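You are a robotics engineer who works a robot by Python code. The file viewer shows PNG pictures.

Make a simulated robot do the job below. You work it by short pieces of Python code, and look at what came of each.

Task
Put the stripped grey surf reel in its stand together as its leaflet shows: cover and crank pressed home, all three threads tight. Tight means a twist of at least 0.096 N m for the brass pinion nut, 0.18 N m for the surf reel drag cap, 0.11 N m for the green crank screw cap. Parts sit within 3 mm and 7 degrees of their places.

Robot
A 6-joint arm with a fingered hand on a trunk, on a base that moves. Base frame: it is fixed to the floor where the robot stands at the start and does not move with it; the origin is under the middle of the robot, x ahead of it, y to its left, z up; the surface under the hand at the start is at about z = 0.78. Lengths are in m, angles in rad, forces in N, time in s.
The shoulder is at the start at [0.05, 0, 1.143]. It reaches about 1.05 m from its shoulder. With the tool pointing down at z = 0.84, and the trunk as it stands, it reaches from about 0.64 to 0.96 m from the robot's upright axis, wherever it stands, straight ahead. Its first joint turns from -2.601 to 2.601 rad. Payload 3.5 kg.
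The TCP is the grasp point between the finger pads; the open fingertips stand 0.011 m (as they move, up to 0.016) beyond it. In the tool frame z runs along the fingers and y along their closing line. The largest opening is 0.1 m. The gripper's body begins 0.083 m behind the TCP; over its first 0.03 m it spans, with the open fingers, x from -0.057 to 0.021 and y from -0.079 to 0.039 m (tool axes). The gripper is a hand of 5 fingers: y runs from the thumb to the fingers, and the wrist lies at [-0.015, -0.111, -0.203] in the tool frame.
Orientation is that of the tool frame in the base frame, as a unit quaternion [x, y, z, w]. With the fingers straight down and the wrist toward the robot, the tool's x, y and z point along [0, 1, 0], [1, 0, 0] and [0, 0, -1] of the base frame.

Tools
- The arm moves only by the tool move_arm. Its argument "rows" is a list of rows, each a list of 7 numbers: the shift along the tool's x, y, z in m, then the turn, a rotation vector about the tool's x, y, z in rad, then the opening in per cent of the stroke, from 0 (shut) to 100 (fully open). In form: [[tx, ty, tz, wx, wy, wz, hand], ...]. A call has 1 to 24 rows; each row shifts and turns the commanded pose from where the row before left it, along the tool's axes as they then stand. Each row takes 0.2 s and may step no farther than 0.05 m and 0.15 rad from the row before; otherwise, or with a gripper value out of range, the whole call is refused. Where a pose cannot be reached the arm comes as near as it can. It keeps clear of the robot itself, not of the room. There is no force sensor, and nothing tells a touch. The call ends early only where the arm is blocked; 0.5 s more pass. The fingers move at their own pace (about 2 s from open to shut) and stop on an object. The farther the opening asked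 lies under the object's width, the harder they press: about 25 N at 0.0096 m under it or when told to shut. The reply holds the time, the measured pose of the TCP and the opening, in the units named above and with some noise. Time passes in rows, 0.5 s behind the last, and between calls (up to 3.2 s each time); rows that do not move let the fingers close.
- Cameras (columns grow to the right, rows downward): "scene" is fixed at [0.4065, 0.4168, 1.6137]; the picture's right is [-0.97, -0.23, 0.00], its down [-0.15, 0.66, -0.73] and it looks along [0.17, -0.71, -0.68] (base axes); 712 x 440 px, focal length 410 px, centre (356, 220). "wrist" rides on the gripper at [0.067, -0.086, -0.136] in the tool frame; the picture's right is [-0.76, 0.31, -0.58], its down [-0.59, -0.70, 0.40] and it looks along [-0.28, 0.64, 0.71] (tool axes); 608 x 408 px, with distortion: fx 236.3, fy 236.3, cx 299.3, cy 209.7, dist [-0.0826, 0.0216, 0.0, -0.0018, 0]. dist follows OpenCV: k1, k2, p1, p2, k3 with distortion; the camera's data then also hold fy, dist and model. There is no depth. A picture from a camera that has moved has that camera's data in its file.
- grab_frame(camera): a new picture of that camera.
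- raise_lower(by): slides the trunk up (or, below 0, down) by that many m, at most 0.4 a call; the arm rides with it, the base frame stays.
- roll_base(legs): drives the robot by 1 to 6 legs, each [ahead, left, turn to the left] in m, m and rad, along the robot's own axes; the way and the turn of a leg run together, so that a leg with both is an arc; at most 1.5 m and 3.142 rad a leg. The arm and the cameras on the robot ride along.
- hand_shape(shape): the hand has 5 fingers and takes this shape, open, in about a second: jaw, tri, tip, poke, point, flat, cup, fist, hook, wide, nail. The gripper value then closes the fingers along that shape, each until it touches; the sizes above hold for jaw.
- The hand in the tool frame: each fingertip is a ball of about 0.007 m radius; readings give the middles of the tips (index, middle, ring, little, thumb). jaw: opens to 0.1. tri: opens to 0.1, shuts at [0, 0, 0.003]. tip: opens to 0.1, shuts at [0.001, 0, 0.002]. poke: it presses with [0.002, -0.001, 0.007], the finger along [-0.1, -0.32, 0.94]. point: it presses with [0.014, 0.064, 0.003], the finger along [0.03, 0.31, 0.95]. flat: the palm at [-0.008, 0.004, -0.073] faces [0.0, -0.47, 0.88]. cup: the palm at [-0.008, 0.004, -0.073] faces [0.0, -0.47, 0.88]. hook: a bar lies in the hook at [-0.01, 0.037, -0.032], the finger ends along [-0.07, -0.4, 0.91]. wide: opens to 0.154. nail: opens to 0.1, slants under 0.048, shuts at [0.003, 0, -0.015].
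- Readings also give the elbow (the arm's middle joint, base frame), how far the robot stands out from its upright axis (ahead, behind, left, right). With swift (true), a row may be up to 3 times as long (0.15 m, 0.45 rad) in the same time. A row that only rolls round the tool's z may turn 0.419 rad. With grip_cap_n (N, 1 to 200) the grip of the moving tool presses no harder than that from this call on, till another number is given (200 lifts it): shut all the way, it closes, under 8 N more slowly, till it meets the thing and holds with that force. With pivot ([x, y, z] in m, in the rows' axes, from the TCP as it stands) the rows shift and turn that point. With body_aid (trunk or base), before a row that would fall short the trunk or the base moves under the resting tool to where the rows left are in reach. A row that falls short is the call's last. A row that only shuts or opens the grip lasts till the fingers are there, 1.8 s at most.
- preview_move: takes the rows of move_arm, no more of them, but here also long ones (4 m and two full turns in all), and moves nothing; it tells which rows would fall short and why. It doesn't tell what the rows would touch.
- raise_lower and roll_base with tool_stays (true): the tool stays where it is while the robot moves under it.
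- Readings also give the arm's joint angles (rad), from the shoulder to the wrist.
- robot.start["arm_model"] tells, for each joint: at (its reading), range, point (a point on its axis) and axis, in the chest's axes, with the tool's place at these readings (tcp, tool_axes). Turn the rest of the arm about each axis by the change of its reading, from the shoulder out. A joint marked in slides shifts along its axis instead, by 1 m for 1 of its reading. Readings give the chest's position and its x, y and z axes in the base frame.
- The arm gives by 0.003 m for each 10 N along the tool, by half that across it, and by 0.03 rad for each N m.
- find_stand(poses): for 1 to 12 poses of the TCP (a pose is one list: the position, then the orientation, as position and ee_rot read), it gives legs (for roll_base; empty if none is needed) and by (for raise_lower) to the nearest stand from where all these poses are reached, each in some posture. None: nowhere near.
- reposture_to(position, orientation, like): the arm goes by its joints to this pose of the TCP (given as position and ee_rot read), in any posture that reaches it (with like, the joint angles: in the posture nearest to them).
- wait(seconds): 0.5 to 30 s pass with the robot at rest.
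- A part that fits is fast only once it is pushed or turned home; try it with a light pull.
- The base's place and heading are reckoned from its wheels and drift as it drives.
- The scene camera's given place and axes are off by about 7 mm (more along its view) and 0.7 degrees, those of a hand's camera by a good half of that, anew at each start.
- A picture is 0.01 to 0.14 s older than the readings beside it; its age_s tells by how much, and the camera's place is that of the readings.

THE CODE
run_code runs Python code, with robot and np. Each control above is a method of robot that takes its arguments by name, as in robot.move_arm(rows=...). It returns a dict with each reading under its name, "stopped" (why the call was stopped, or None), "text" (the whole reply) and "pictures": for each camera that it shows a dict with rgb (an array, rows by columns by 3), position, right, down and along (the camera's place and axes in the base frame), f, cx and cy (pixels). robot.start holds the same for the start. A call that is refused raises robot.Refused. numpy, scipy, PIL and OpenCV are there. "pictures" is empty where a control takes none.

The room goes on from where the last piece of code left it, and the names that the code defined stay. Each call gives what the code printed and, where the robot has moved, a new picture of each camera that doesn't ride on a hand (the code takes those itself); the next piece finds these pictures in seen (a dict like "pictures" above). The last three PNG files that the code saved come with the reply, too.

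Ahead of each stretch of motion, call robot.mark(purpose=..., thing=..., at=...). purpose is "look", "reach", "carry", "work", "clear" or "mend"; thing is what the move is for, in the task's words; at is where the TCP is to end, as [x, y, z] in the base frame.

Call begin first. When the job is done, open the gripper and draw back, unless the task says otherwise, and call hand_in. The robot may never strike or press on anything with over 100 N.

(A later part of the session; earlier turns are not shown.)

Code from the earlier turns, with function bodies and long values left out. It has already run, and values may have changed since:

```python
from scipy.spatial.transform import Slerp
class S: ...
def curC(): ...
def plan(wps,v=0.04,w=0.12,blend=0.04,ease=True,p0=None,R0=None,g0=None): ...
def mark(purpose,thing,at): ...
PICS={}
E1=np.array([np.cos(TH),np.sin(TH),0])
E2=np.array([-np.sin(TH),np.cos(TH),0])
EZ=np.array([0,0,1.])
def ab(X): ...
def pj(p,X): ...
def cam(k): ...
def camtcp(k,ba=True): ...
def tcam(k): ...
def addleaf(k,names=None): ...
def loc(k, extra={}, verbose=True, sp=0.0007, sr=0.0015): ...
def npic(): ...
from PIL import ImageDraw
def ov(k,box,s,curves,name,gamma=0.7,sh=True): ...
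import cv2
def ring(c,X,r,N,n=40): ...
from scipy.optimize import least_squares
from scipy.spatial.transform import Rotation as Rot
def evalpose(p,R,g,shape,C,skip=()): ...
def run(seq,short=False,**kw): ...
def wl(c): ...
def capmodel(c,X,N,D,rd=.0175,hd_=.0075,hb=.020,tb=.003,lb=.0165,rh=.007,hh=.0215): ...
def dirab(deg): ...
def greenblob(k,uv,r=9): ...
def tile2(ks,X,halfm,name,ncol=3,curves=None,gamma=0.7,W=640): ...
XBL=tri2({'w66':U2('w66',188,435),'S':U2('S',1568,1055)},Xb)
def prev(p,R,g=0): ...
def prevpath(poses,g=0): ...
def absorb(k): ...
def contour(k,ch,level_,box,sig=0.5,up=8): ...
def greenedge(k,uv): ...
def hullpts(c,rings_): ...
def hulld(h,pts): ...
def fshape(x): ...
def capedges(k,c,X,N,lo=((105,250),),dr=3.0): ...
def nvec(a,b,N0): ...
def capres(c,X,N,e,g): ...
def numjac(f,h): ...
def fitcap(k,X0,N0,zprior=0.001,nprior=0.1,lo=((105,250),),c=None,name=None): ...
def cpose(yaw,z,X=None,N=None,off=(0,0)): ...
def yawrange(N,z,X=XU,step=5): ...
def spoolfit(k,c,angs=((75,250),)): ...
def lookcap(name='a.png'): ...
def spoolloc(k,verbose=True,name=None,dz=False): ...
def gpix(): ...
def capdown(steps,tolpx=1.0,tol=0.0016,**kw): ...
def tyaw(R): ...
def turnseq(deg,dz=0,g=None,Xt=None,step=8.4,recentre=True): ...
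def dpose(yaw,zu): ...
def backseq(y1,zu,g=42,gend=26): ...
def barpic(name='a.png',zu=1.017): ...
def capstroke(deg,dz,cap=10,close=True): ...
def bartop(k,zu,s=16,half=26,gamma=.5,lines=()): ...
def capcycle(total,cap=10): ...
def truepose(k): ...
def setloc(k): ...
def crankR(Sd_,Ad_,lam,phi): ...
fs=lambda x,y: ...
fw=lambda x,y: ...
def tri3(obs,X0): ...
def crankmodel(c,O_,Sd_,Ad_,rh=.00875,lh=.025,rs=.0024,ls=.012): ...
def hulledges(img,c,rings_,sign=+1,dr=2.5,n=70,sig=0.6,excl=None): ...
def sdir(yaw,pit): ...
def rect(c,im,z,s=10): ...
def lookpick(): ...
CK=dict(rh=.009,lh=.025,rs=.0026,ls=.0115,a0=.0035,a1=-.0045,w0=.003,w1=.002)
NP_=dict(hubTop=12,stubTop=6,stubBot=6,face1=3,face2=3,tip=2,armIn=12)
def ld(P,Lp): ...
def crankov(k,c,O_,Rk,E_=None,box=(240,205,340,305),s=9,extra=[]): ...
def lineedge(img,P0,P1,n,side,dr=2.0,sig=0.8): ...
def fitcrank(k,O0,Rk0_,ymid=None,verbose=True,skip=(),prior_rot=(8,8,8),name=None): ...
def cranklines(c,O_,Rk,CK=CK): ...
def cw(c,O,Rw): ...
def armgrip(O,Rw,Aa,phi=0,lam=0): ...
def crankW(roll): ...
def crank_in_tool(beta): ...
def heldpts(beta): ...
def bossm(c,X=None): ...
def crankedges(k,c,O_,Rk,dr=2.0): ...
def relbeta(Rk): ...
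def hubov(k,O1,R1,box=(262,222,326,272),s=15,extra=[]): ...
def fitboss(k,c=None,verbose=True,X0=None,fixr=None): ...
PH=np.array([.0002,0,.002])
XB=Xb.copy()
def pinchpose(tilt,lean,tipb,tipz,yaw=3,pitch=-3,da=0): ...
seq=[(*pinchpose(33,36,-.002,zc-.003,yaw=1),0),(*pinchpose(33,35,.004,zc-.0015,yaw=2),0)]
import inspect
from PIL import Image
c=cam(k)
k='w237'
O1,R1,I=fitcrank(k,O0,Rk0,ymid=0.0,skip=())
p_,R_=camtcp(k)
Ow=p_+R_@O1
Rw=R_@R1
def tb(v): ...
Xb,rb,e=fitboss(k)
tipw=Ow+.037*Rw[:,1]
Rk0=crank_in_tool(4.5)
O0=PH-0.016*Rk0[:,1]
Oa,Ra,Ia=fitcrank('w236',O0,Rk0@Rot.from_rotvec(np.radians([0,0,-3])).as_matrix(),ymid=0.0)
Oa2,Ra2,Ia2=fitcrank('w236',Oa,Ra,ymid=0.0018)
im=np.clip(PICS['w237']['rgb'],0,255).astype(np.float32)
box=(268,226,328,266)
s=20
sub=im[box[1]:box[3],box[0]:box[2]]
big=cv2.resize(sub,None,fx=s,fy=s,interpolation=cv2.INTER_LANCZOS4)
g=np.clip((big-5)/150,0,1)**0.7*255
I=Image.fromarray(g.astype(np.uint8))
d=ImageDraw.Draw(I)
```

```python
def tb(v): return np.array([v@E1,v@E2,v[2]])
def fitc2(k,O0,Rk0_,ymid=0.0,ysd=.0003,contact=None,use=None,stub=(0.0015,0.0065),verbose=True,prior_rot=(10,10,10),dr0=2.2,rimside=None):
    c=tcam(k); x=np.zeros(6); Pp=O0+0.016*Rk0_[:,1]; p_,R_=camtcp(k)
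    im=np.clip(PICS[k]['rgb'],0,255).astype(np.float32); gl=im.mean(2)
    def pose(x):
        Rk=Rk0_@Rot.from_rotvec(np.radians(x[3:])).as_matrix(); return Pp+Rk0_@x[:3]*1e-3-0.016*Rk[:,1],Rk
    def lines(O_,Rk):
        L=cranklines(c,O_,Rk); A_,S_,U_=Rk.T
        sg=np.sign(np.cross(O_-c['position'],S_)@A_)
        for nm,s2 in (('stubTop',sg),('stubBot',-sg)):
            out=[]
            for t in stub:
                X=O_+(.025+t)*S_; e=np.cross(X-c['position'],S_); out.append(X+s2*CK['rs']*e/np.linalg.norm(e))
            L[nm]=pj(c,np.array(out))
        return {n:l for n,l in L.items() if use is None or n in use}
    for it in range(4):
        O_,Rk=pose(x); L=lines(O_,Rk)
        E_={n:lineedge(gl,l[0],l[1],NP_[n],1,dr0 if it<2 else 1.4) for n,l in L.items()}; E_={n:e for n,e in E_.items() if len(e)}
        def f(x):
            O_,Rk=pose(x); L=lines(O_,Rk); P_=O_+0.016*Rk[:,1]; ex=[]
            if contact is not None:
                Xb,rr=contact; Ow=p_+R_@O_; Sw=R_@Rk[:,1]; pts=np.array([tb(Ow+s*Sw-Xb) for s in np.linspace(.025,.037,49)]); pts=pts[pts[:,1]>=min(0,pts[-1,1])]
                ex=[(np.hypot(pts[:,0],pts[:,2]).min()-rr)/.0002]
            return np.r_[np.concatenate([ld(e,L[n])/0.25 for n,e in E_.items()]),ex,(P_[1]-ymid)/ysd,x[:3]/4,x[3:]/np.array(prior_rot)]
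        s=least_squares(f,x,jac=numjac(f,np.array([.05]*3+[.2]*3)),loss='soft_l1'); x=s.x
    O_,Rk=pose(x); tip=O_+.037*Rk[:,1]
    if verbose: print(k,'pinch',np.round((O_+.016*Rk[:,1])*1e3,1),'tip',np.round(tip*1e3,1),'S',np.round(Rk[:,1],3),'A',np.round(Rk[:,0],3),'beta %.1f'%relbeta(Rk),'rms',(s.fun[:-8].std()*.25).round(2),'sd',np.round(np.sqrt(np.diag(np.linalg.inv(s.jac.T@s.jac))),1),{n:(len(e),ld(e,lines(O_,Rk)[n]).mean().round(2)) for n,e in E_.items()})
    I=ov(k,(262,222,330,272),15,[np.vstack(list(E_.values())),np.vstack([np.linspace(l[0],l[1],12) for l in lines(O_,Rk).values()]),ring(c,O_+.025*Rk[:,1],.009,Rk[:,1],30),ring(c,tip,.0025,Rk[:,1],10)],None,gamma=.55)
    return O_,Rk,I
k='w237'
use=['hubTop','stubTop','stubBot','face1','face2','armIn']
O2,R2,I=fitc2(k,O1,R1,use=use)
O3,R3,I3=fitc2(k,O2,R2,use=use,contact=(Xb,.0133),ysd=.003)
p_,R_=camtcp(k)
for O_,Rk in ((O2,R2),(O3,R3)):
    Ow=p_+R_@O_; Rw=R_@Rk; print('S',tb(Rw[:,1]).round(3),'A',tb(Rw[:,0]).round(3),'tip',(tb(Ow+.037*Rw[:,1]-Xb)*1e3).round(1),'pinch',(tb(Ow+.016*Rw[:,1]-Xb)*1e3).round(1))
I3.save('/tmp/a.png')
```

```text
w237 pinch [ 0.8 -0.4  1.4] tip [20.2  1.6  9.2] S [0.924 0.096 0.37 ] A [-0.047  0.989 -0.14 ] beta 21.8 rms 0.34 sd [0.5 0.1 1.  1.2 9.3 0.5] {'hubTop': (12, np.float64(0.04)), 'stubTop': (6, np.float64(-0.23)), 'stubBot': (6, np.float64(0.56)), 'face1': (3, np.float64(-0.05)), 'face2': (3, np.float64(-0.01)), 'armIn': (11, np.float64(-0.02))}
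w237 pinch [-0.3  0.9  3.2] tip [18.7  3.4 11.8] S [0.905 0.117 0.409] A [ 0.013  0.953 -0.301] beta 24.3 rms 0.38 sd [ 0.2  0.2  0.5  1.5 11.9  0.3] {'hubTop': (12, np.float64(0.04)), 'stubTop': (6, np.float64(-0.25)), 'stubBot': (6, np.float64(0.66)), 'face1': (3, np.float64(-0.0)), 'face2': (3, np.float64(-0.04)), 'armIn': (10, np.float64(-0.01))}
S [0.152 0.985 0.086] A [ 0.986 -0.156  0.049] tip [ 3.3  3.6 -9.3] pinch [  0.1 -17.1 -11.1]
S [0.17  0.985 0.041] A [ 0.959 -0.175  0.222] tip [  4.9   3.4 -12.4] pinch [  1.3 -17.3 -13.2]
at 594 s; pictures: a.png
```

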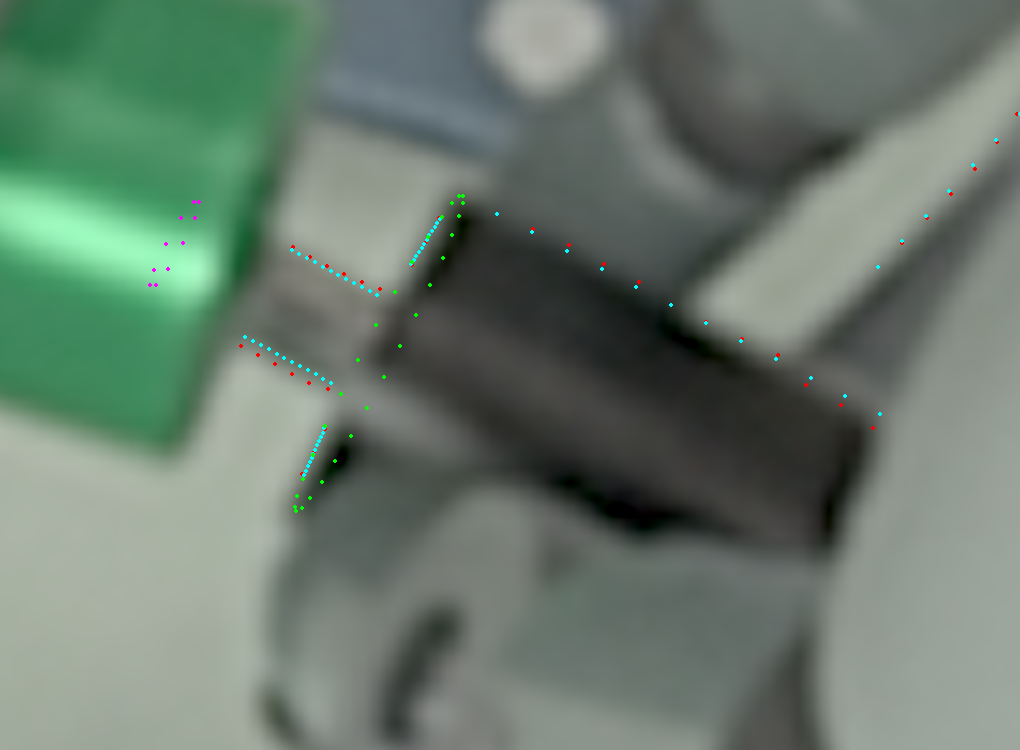

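```python
L=[]
for kk in PICS:
    if not kk.startswith('w'): continue
    try: c=cam(kk)
    except Exception as e: continue
    for nm,X,sg in (('R',XB,-1),('L',XBL,1)):
        v=c['position']-X; d=np.linalg.norm(v); cs_=sg*v@E2/d
        if (X-c['position'])@c['along']<0.05: continue
        u=pj(c,X[None])[0]
        if cs_>0.2 and 10<u[0]<598 and 10<u[1]<398: L.append((cs_/d**2,kk,nm,d,cs_,u))
L.sort(key=lambda t:-t[0])
for l in L[:16]: print(l[1:3],np.round(l[3:5],2),l[5].round(0))
W=Image.new('RGB',(4*400,3*400))
for i,l in enumerate(L[:12]):
    u=l[5]; h=int(.016/l[3]*236)+1; b=(int(u[0])-h,int(u[1])-h,int(u[0])+h,int(u[1])+h)
    I=ov(l[1],b,400/(2*h),[],None,gamma=.55); ImageDraw.Draw(I).text((4,4),l[1]+l[2],fill='yellow'); W.paste(I,((i%4)*400,(i//4)*400))
W.save('/tmp/a.png')
```

```text
('w232', 'L') [0.26 0.9 ] [556. 182.]
('w233', 'L') [0.26 0.9 ] [554. 182.]
('w231', 'L') [0.26 0.9 ] [545. 188.]
('w236', 'R') [0.16 0.34] [257. 223.]
('w234', 'L') [0.26 0.89] [538. 194.]
('w230', 'L') [0.28 0.81] [480. 223.]
('w235', 'L') [0.3  0.79] [470. 243.]
('w66', 'L') [0.24 0.32] [229. 297.]
('w126', 'L') [0.24 0.3 ] [224. 277.]
('w125', 'L') [0.24 0.3 ] [224. 277.]
('w127', 'L') [0.24 0.29] [221. 278.]
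('w124', 'L') [0.24 0.24] [223. 270.]
('w114', 'L') [0.24 0.24] [223. 277.]
('w139', 'L') [0.24 0.23] [222. 277.]
('w36', 'L') [0.26 0.22] [228. 310.]
('w35', 'L') [0.26 0.22] [227. 311.]
at 594 s; pictures: a.png
```

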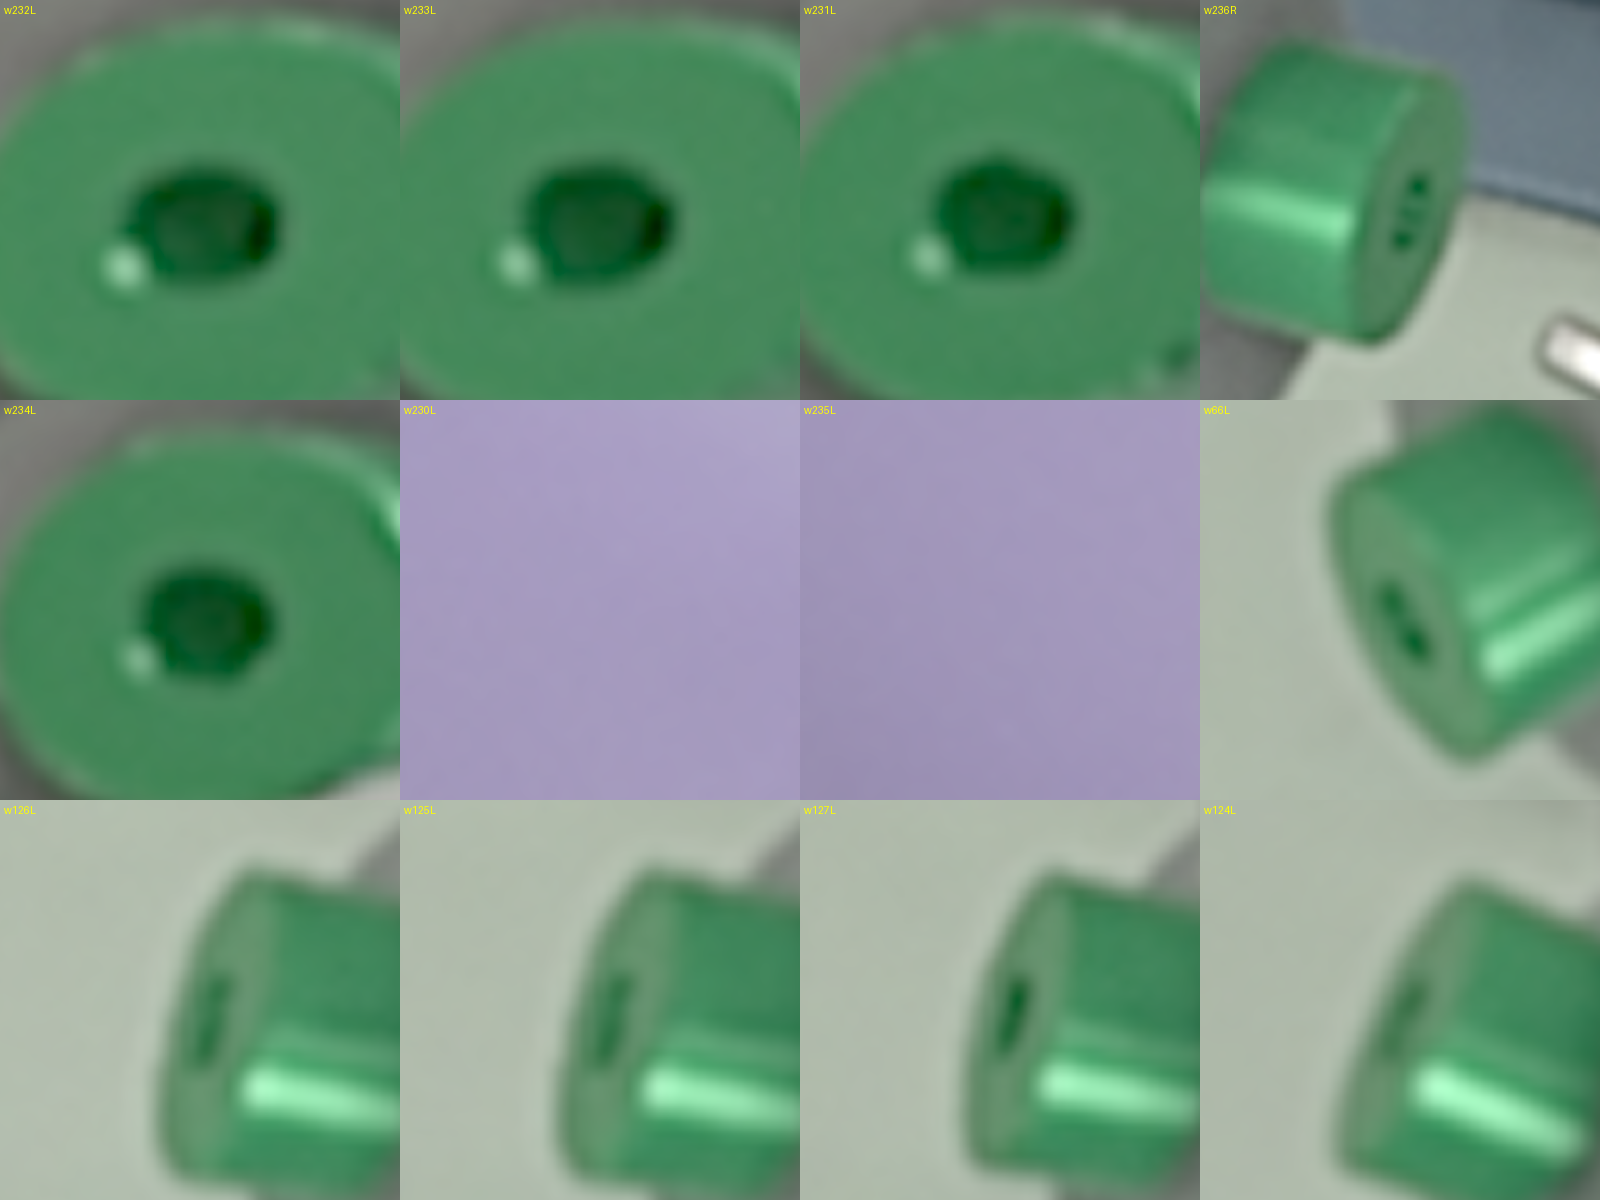

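```python
k='w237'; p_,R_=camtcp(k)
PIN=O3+.016*R3[:,1]; RK=R3.copy()
def crept(Rk,db): return Rot.from_rotvec([0,np.radians(db),0]).as_matrix()@Rk   # db>0: stub goes up (beta falls)
print(relbeta(crept(RK,3)))
dR=Rot.from_rotvec(np.radians(6)*EZ).as_matrix()@Rot.from_rotvec(np.radians(-4.5)*E1).as_matrix()
Rk1=crept(RK,3.2); Rt=dR@R_
print('S after',tb(Rt@Rk1[:,1]).round(3))
tipT=PIN+.021*Rk1[:,1]
pt=Xb-.003*E2-Rt@tipT
for db in (0,.013,.015):
    print(db,evalpose(pt+db*E2,Rt,18,'tip',curC(),skip=('boss',)))
print('cmd-true',(S.p-p_)*1e3, 'move',tb(pt-p_)*1e3)
```

```text
21.339152753929177
S after [0.069 0.997 0.019]
0 (array([ 0.0679,  1.3189,  0.    ,  0.0426,  0.3838, -0.6944,  0.0419]), np.float64(1.5116377262592988e-15), [('armR', 19, 'index'), ('body', 24, 'index'), ('bail', 31, 'palm')])
0.013 (array([ 0.0427,  1.32  ,  0.    ,  0.0448,  0.362 , -0.6866,  0.0782]), np.float64(1.0387586794619674e-08), [('armR', 9, 'index'), ('body', 11, 'index'), ('bail', 19, 'palm')])
0.015 (array([ 0.0389,  1.3202,  0.    ,  0.0452,  0.3586, -0.6854,  0.0839]), np.float64(9.516927383591427e-09), [('armR', 8, 'index'), ('body', 9, 'index'), ('bail', 17, 'palm')])
cmd-true [0.427  1.222  0.3988] move [-2.6562 -6.4836 12.9175]
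at 594 s; pictures: none, as the robot has not moved
```

```python
cmdoff=np.array([.0005,.0010,.0006])
Rcmd=S.R@R_.T@Rt if False else dR@S.R
tip0=p_+R_@(PIN+.021*RK[:,1])
sl=Slerp([0,1],Rot.from_matrix([S.R,Rcmd])); slt=Slerp([0,1],Rot.from_matrix([R_,Rt]))
t0=tb(tip0-Xb)
way=[((t0[0]-.0005,-.0010,t0[2]-.0003),.15,.3),((t0[0]-.0015,-.0037,t0[2]),.35,.7),((.002,-.0035,-.0075),.6,1.2),((.0005,-.003,-.0025),.85,1.8),((0,-.003,0),1,3.2)]
seq=[]
for tp,f,db in way:
    Rr=slt(f).as_matrix(); tT=PIN+.021*crept(RK,db)[:,1]
    seq.append((Xb+tp[0]*E1+tp[1]*E2+tp[2]*EZ-Rr@tT+cmdoff,sl(f).as_matrix(),0))
mark('carry','crank',seq[-1][0])
r=run(seq)
k=npic(); loc(k,sp=.002,sr=.003)
Xb8,rb,e=fitboss(k,X0=Xb,fixr=.011)
O4,R4,I=fitc2(k,PIN-.016*Rk1[:,1],Rk1,ymid=PIN[1],stub=(.003,.0105),use=use+['tip'])
p_,R_=camtcp(k); Ow=p_+R_@O4; Rw=R_@R4
print('S',tb(Rw[:,1]).round(3),'tip',(tb(Ow+.037*Rw[:,1]-Xb8)*1e3).round(1),'pinch',(tb(Ow+.016*Rw[:,1]-Xb8)*1e3).round(1),'rep-true',(np.array(S.last['position'])-p_)*1e3)
I.save('/tmp/a.png')
ov(k,(240,200,340,275),12,bossm(cam(k),Xb8),'/tmp/b.png',gamma=.6)
```

```text
t 596.0 pos [ 0.5261 -0.5633  0.8885] err mm [ 1.  -1.   1.2] rot err [-0.15 -0.01 -0.  ] w 0.0197 q [0.063, 1.321, 0.0, 0.044, 0.374, -0.693, 0.051] stop None
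w238 tips [0.0023, 0.0154, 0.0036] [-0.0001, -0.0133, 0.0017]
loc w238 17 rms 0.1 [ 0.28 -2.37  0.44] [-0.07 -0.09  0.08] {}
w238 boss [ 0.6476 -0.3948  0.884 ] r 11.00 n 53 rms 0.44
w238 pinch [0.6 0.9 3.4] tip [20.2  1.7 11. ] S [0.931 0.04  0.362] A [ 0.065  0.959 -0.275] beta 21.3 rms 0.33 sd [ 0.2  0.2  0.5  1.5 10.   0.6] {'hubTop': (12, np.float64(0.06)), 'stubTop': (6, np.float64(0.11)), 'face1': (3, np.float64(0.1)), 'face2': (3, np.float64(0.07)), 'tip': (2, np.float64(-0.07))}
S [-0.008  1.     0.016] tip [-1.8 -3.   1.2] pinch [ -1.6 -24.    0.9] rep-true [1.7371 1.1167 0.6519]
at 596 s; pictures: scene, a.png, b.png
```

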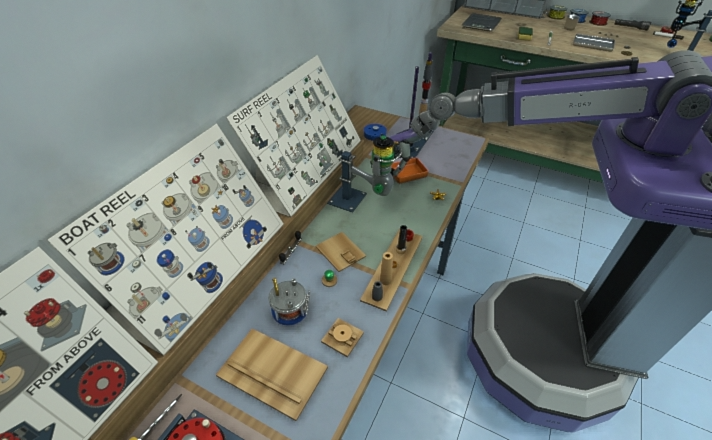

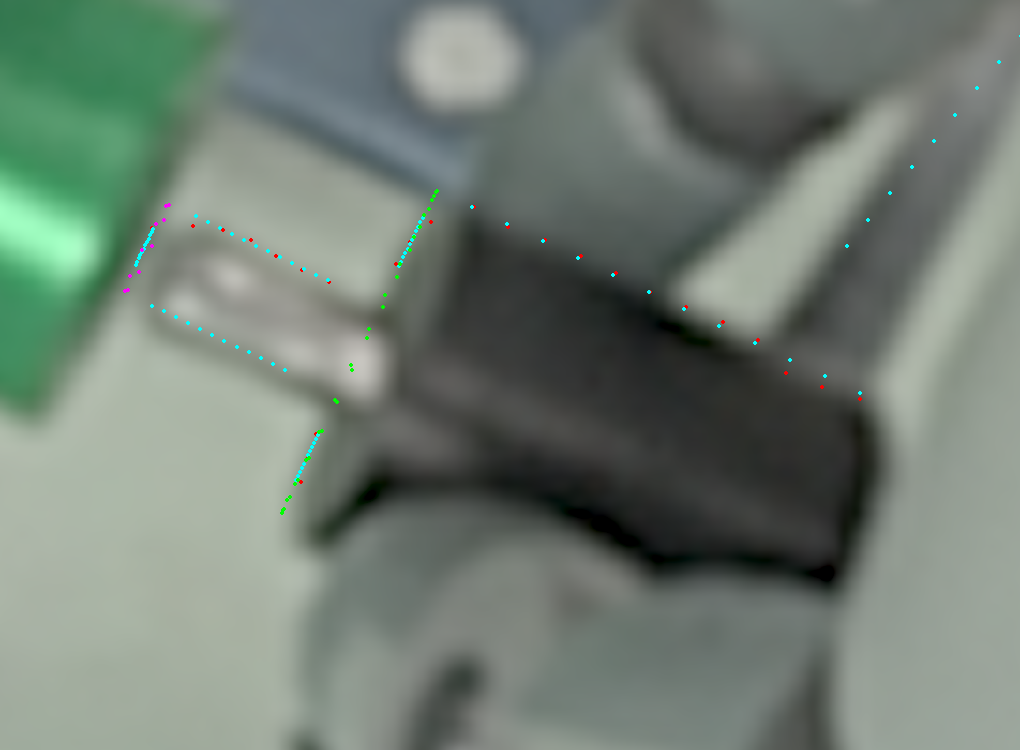

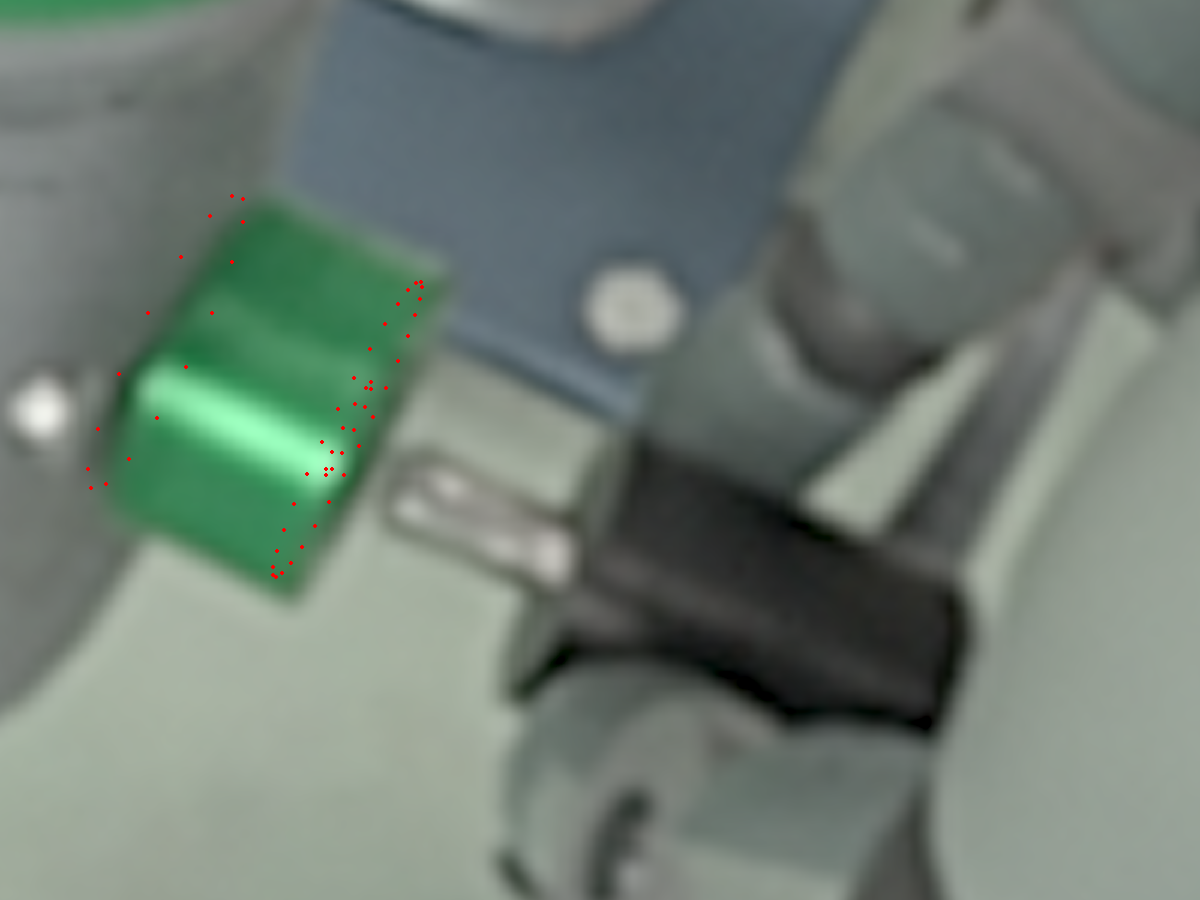

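```python
for kk in ['w232','w233','w234','w235','w236','w237','w238']: print(kk,PICS[kk]['w'],PICS[kk]['tips'][0],PICS[kk]['tips'][4],PICS[kk]['tips'][1])
im=np.clip(PICS['w238']['rgb'],0,255).astype(np.float32)
def gridcrop(k,box,s=20,lo=5,hi=170,gm=.7):
    im=np.clip(PICS[k]['rgb'],0,255).astype(np.float32); sub=im[box[1]:box[3],box[0]:box[2]]
    big=cv2.resize(sub,None,fx=s,fy=s,interpolation=cv2.INTER_LANCZOS4); g=np.clip((big-lo)/(hi-lo),0,1)**gm*255
    I=Image.fromarray(g.astype(np.uint8)); d=ImageDraw.Draw(I)
    for u in range(box[0],box[2],4): d.text(((u-box[0])*s+s/2-8,0),str(u),fill='yellow'); d.line([((u-box[0])*s+s/2,12),((u-box[0])*s+s/2,22)],fill='yellow')
    for v in range(box[1],box[3],4): d.text((0,(v-box[1])*s+s/2-5),str(v),fill='yellow'); d.line([(22,(v-box[1])*s+s/2),(32,(v-box[1])*s+s/2)],fill='yellow')
    return I
gridcrop('w238',(264,222,334,266),s=20).save('/tmp/a.png')
gridcrop('w236',(264,222,334,266),s=20).save('/tmp/b.png')
```

```text
w232 0.027 [-0.0001  0.0212  0.0042] [ 0.     -0.0219  0.0026] [-0.0085 -0.0122 -0.0317]
w233 0.0173 [0.0006 0.0148 0.003 ] [ 0.0015 -0.0159  0.0018] [-0.0088 -0.0145 -0.0388]
w234 0.014 [0.0007 0.0141 0.0029] [ 0.0002 -0.0151  0.0026] [-0.0088 -0.016  -0.0477]
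w235 0.0123 [0.0007 0.0141 0.0029] [ 0.0011 -0.0153  0.0028] [-0.008  -0.0164 -0.0498]
w236 0.0197 [0.001  0.0154 0.0034] [ 0.0005 -0.0133  0.0016] [-0.008  -0.0164 -0.0498]
w237 0.0127 [0.001  0.0154 0.0034] [ 0.0018 -0.0119  0.0023] [-0.008  -0.0164 -0.0498]
w238 0.0197 [0.0023 0.0154 0.0036] [-0.0001 -0.0133  0.0017] [-0.008  -0.0164 -0.0498]
at 596 s; pictures: a.png, b.png
```

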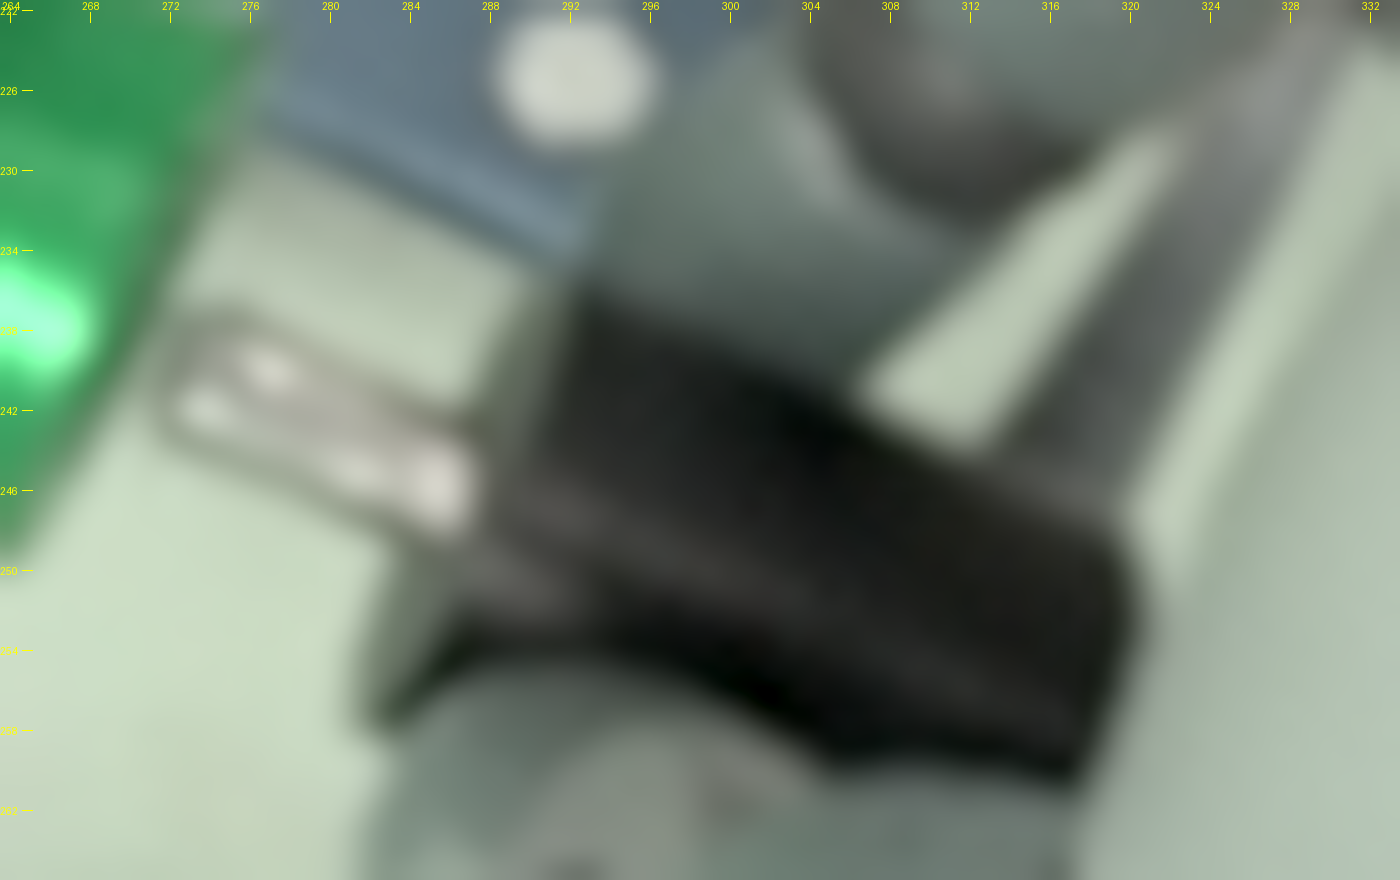

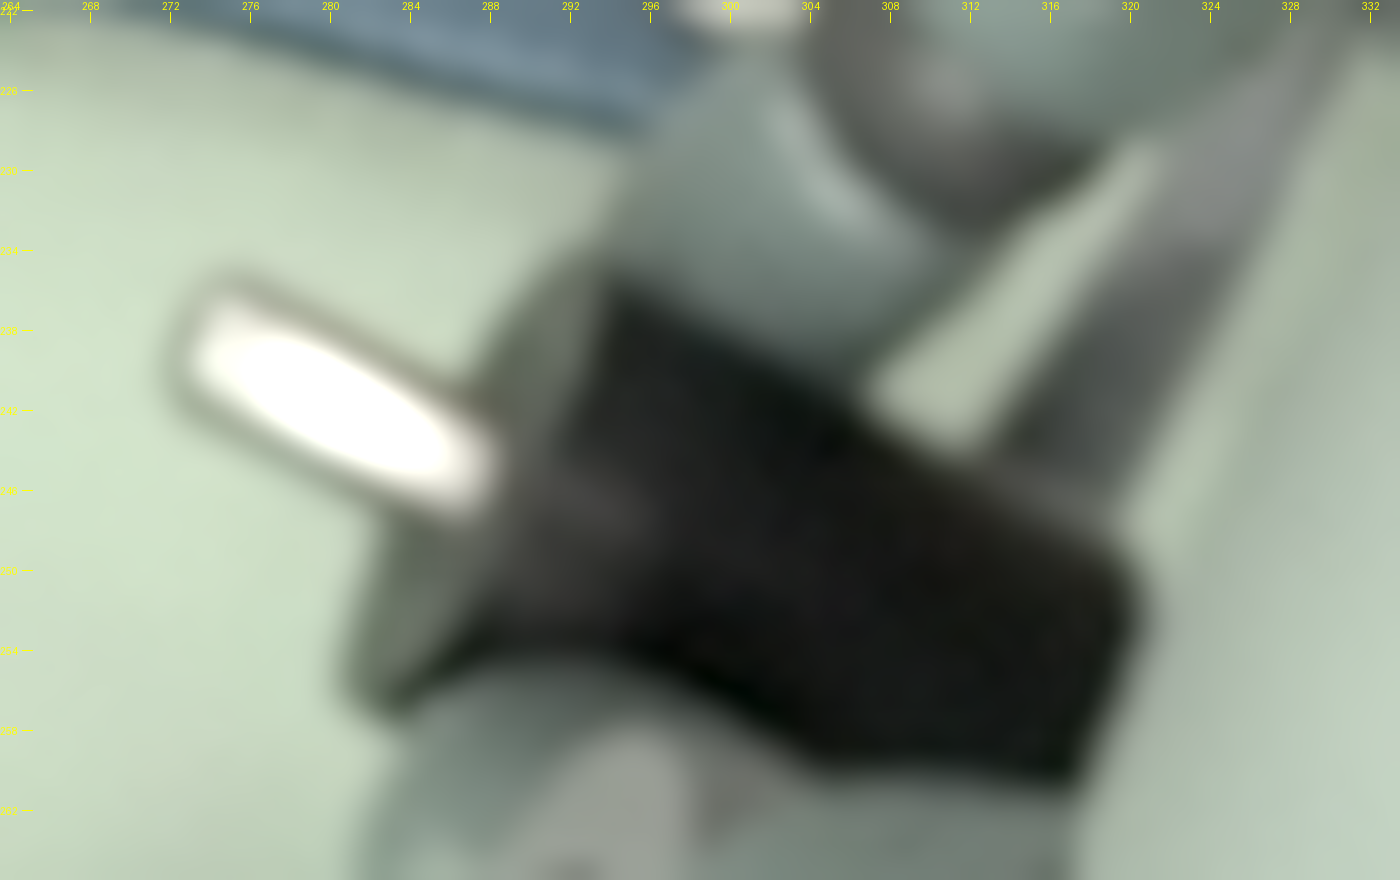

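```python
def fitc3(k,O0,Rk0_,ymid=0.6e-3,stub=(.005,.0105),tipvis=True,verbose=True,dr0=2.0,rs=.0027,skip=()):
    c=tcam(k); x=np.zeros(6); Pp=O0+0.016*Rk0_[:,1]
    im=np.clip(PICS[k]['rgb'],0,255).astype(np.float32); gl=im.mean(2); gs=np.sqrt(gl)*12
    chroma=(im[...,1]-0.5*(im[...,0]+im[...,2]))*6
    def pose(x):
        Rk=Rk0_@Rot.from_rotvec(np.radians(x[3:])).as_matrix(); return Pp+Rk0_@x[:3]*1e-3-0.016*Rk[:,1],Rk
    def lines(O_,Rk):
        L=cranklines(c,O_,Rk); A_,S_,U_=Rk.T; sg=np.sign(np.cross(O_-c['position'],S_)@A_)
        for nm,s2 in (('stubTop',sg),('stubBot',-sg)):
            out=[]
            for t in stub:
                X=O_+(.025+t)*S_; e=np.cross(X-c['position'],S_); out.append(X+s2*rs*e/np.linalg.norm(e))
            L[nm]=pj(c,np.array(out))
        X=O_+.025*S_; v=X-c['position']; e=np.cross(v,S_); e*=sg/np.linalg.norm(e); n=np.cross(S_,e); n*=np.sign(n@v)
        rim=lambda a,f:X+a*e+f*np.sqrt(.009**2-a*a)*n
        L['face1']=pj(c,np.array([rim(.0072,1),rim(.0045,1)])); L['face2']=pj(c,np.array([rim(-.0045,1),rim(-.007,1)]))
        L['near1']=pj(c,np.array([rim(.0065,-1),rim(.003,-1)])); L['near2']=pj(c,np.array([rim(-.0045,-1),rim(-.0068,-1)]))
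        L['hubTop']=np.array([L['hubTop'][0]*.8+L['hubTop'][1]*.2,L['hubTop'][1]])
        L.pop('armIn')
        if not tipvis: L.pop('tip')
        for n_ in skip: L.pop(n_,None)
        return L
    N={'hubTop':12,'stubTop':6,'stubBot':6,'face1':4,'face2':4,'near1':4,'near2':4,'tip':2}
    for it in range(4):
        O_,Rk=pose(x); L=lines(O_,Rk)
        E_={n:lineedge(chroma if n[:4] in('stub','tip') else gl,l[0],l[1],N[n],1,(dr0 if it<2 else 1.3)) for n,l in L.items()}; E_={n:e for n,e in E_.items() if len(e)}
        def f(x):
            O_,Rk=pose(x); L=lines(O_,Rk); P_=O_+0.016*Rk[:,1]
            return np.r_[np.concatenate([ld(e,L[n])/0.25 for n,e in E_.items()]),(P_[1]-ymid)/.0001,x[:3]/4,x[3:]/np.array([10,.1,10])]
        s=least_squares(f,x,jac=numjac(f,np.array([.05]*3+[.2]*3)),loss='soft_l1'); x=s.x
    O_,Rk=pose(x); tip=O_+.037*Rk[:,1]
    if verbose: print(k,'pinch',np.round((O_+.016*Rk[:,1])*1e3,1),'tip',np.round(tip*1e3,1),'S',np.round(Rk[:,1],3),'beta %.1f'%relbeta(Rk),'rms',(s.fun[:-7].std()*.25).round(2),'sd',np.round(np.sqrt(np.diag(np.linalg.inv(s.jac.T@s.jac))),1),{n:(len(e),float(ld(e,lines(O_,Rk)[n]).mean().round(2))) for n,e in E_.items()})
    I=ov(k,(262,222,330,272),15,[np.vstack(list(E_.values())),np.vstack([np.linspace(l[0],l[1],12) for l in lines(O_,Rk).values()]),ring(c,O_+.025*Rk[:,1],.009,Rk[:,1],30),ring(c,tip,rs,Rk[:,1],10),ring(c,O_,.009,Rk[:,1],30)],None,gamma=.55)
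    return O_,Rk,I
def guess(beta,sy=-.08,P=(0.0,.0006,.003)):
    Rk=crank_in_tool(beta)@Rot.from_rotvec([0,0,-np.arcsin(sy)]).as_matrix()
    return np.array(P)-.016*Rk[:,1],Rk
print(guess(8)[1][:,1])
O6,R6,I6=fitc3('w236',*guess(7))
O8,R8,I8=fitc3('w238',*guess(13))
I6.save('/tmp/a.png'); I8.save('/tmp/b.png')
p_,R_=camtcp('w238'); Ow=p_+R_@O8; Rw=R_@R8
print('S',tb(Rw[:,1]).round(3),'tip',(tb(Ow+.037*Rw[:,1]-Xb8)*1e3).round(1),'pinch',(tb(Ow+.016*Rw[:,1]-Xb8)*1e3).round(1))
v=Xb8-cam('w238')['position']; print('ray',tb(v/np.linalg.norm(v)))
```

```text
[ 0.9871 -0.08    0.1387]
w236 pinch [0.2 0.6 2.4] tip [20.9 -1.   5.1] S [ 0.988 -0.075  0.132] beta 7.6 rms 0.32 sd [0.1 0.1 0.2 0.4 0.1 0.3] {'hubTop': (12, -0.08), 'stubTop': (6, 0.28), 'stubBot': (5, -0.09), 'face1': (4, 0.05), 'face2': (4, -0.11), 'tip': (2, 0.43), 'near1': (4, -0.01), 'near2': (4, -0.08)}
w238 pinch [-0.   0.6  2.7] tip [20.3 -0.9  7.7] S [ 0.969 -0.07   0.238] beta 13.8 rms 0.4 sd [0.1 0.1 0.2 0.5 0.1 0.4] {'hubTop': (12, 0.02), 'stubTop': (6, 0.6), 'stubBot': (6, -0.44), 'face1': (4, 0.14), 'face2': (4, -0.12), 'near1': (2, 0.03), 'near2': (3, -0.04)}
S [-0.112  0.982  0.151] tip [-4.2 -4.3  4.4] pinch [ -1.9 -24.9   1.3]
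ray [ 0.4783  0.1073 -0.8716]
at 596 s; pictures: a.png, b.png
```

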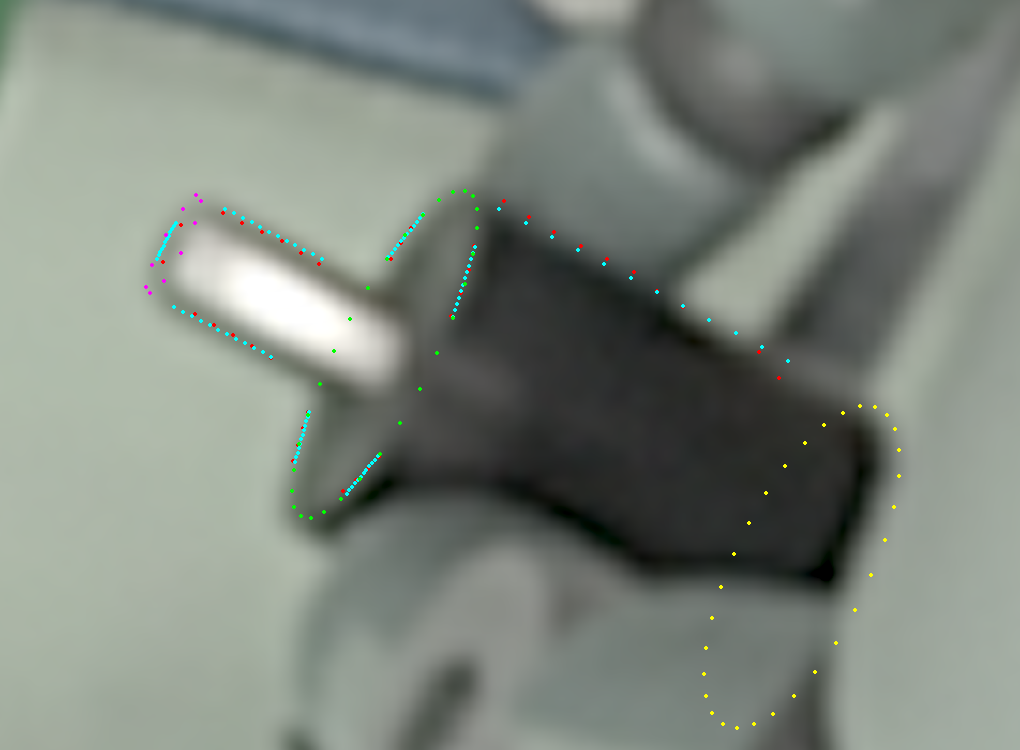

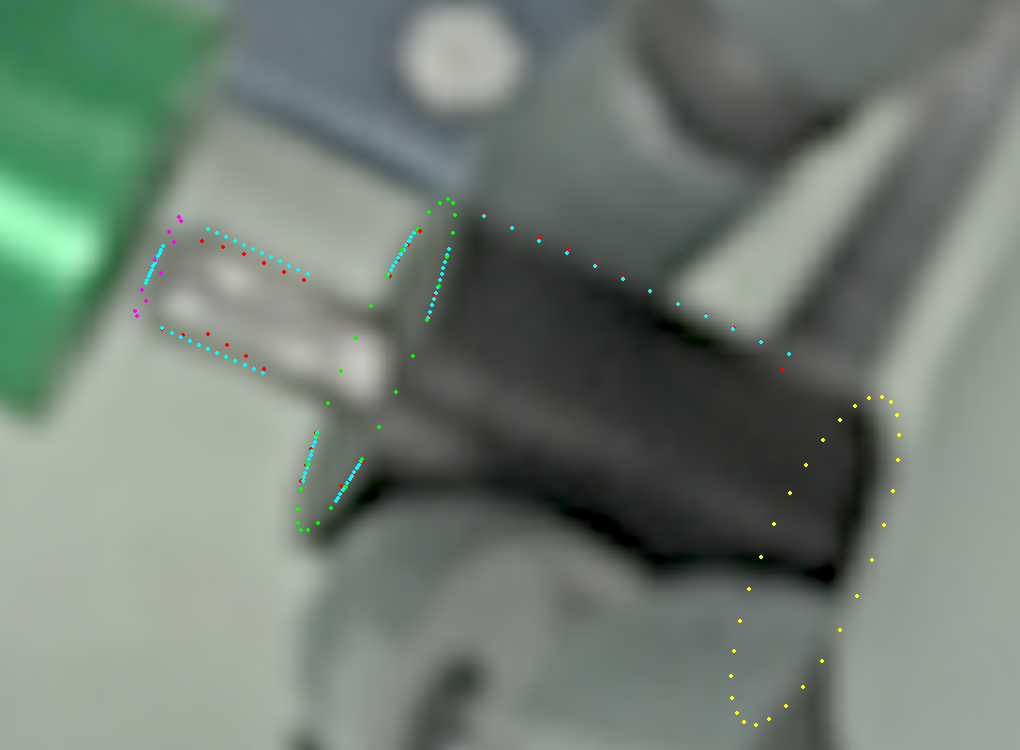

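```python
W=Image.new('RGB',(3*600,2*500))
for i,kk in enumerate(['w230','w231','w232','w233','w234','w235']):
    I=ov(kk,(258,215,318,265),10,[],None,gamma=.7); ImageDraw.Draw(I).text((4,4),kk,fill='yellow'); W.paste(I,((i%3)*600,(i//3)*500))
W.save('/tmp/a.png')
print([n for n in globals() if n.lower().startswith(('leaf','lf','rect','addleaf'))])
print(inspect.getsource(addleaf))
```

```text
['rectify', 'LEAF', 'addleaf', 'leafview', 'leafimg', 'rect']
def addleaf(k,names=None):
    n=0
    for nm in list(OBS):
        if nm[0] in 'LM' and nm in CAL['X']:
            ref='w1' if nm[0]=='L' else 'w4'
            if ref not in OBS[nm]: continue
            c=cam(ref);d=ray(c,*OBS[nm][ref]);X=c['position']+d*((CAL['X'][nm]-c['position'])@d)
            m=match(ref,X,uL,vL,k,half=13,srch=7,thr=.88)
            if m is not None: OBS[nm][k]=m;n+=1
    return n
at 596 s; pictures: a.png
```

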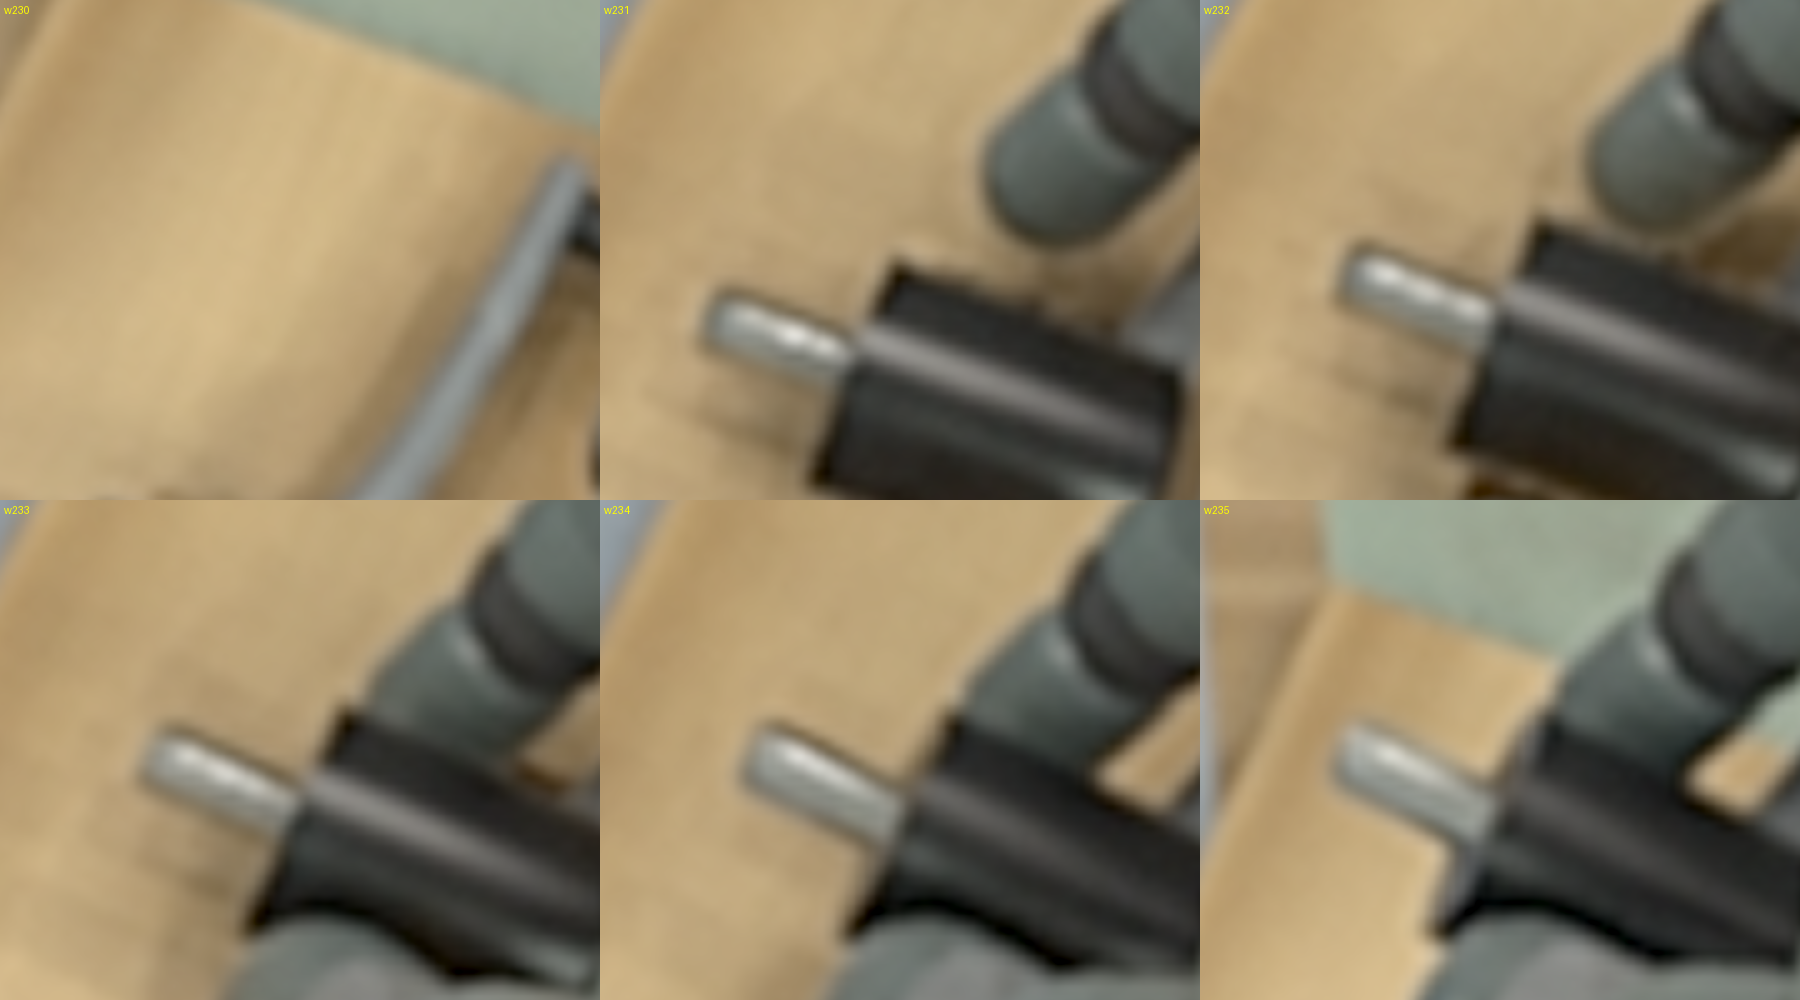

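```python
k='w238'; p_,R_=camtcp(k); print('cmd-true',(S.p-p_)*1e3)
XF=Xb8-.0010*E2
PIN=O8+.016*R8[:,1]; RK=R8.copy()
dR=Rot.from_rotvec(np.radians(-5)*EZ).as_matrix()@Rot.from_rotvec(np.radians(-4)*E1).as_matrix()
Rt=dR@R_; Rk1=crept(RK,1.3); print('S',tb(Rt@Rk1[:,1]).round(3))
pt=XF+(-.0005*E1-.0017*E2+.0009*EZ)-Rt@(PIN+.021*Rk1[:,1])
for db in (0,.006,.011): print(db,evalpose(pt+db*E2,Rt,18,'tip',curC(),skip=('boss',))[2])
print('move',tb(pt-p_)*1e3)
```

```text
cmd-true [ 0.767   2.1126 -0.5264]
S [-0.024  0.994  0.104]
0 [('armR', 18, 'index'), ('bail', 22, 'palm'), ('body', 26, 'index')]
0.006 [('armR', 14, 'index'), ('bail', 16, 'palm'), ('body', 20, 'index')]
0.011 [('armR', 9, 'palm'), ('bail', 12, 'palm'), ('body', 15, 'index')]
move [ 1.7901  1.5547 -2.4932]
at 596 s; pictures: none, as the robot has not moved
```

```python
def crankstate(k,beta,sy=-.07,**kw):
    global Xbk,Ok,Rkk
    loc(k,sp=.002,sr=.003)
    Xbk,rb,e=fitboss(k,X0=Xb,fixr=.011); Xbk=Xbk-.001*E2
    Ok,Rkk,I=fitc3(k,*guess(beta,sy),**kw)
    p_,R_=camtcp(k); Ow=p_+R_@Ok; Rw=R_@Rkk; tip=tb(Ow+.037*Rw[:,1]-Xbk)*1e3
    v=tb(Xbk-cam(k)['position']); v[1]=0; v/=np.linalg.norm(v); w=np.array([-v[2],0,v[0]])
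    print('S',tb(Rw[:,1]).round(3),'tip',tip.round(1),'w %.1f ray %.1f'%(tip@w,tip@v),'pinch',(tb(Ow+.016*Rw[:,1]-Xbk)*1e3).round(1),'rep-true',((np.array(S.last['position'])-p_)*1e3).round(1),'cmd-true',((S.p-p_)*1e3).round(1))
    I.save('/tmp/a.png'); ov(k,(240,200,340,275),12,bossm(cam(k),Xbk),'/tmp/b.png',gamma=.6)
seq=plan([(pt+np.array([.0006,.0016,0]),dR@S.R,0,.01)],w=.06,ease=False)
print(len(seq)); r=run(seq)
k=npic(); crankstate(k,12.5)
```

```text
2
t 596.7 pos [ 0.5269 -0.5614  0.8858] err mm [-0.2  0.3  0.4] rot err [-0.01 -0.09  0.05] w 0.0202 q [0.016, 1.326, 0.0, 0.04, 0.162, -0.674, 0.284] stop None
w239 tips [0.0009, 0.0162, 0.003] [0.0003, -0.0129, 0.0027]
loc w239 16 rms 0.12 [-0.63 -1.45  0.59] [ 0.05 -0.08  0.07] {}
w239 boss [ 0.6475 -0.3964  0.884 ] r 11.00 n 54 rms 0.44
w239 pinch [0.4 0.6 2.7] tip [20.8 -0.3  7.6] S [ 0.972 -0.041  0.233] beta 13.5 rms 0.34 sd [0.1 0.1 0.2 0.5 0.1 0.4] {'hubTop': (12, 0.03), 'stubTop': (6, 0.34), 'stubBot': (5, -0.51), 'face1': (4, 0.23), 'face2': (4, -0.11), 'tip': (2, -0.1), 'near1': (4, -0.11), 'near2': (3, 0.17)}
S [0.005 0.996 0.089] tip [-1.   0.4  1.1] w -0.3 ray -1.5 pinch [ -1.1 -20.5  -0.7] rep-true [1.6 1.5 0.1] cmd-true [ 1.8  1.2 -0.3]
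at 597 s; pictures: scene, a.png, b.png
```

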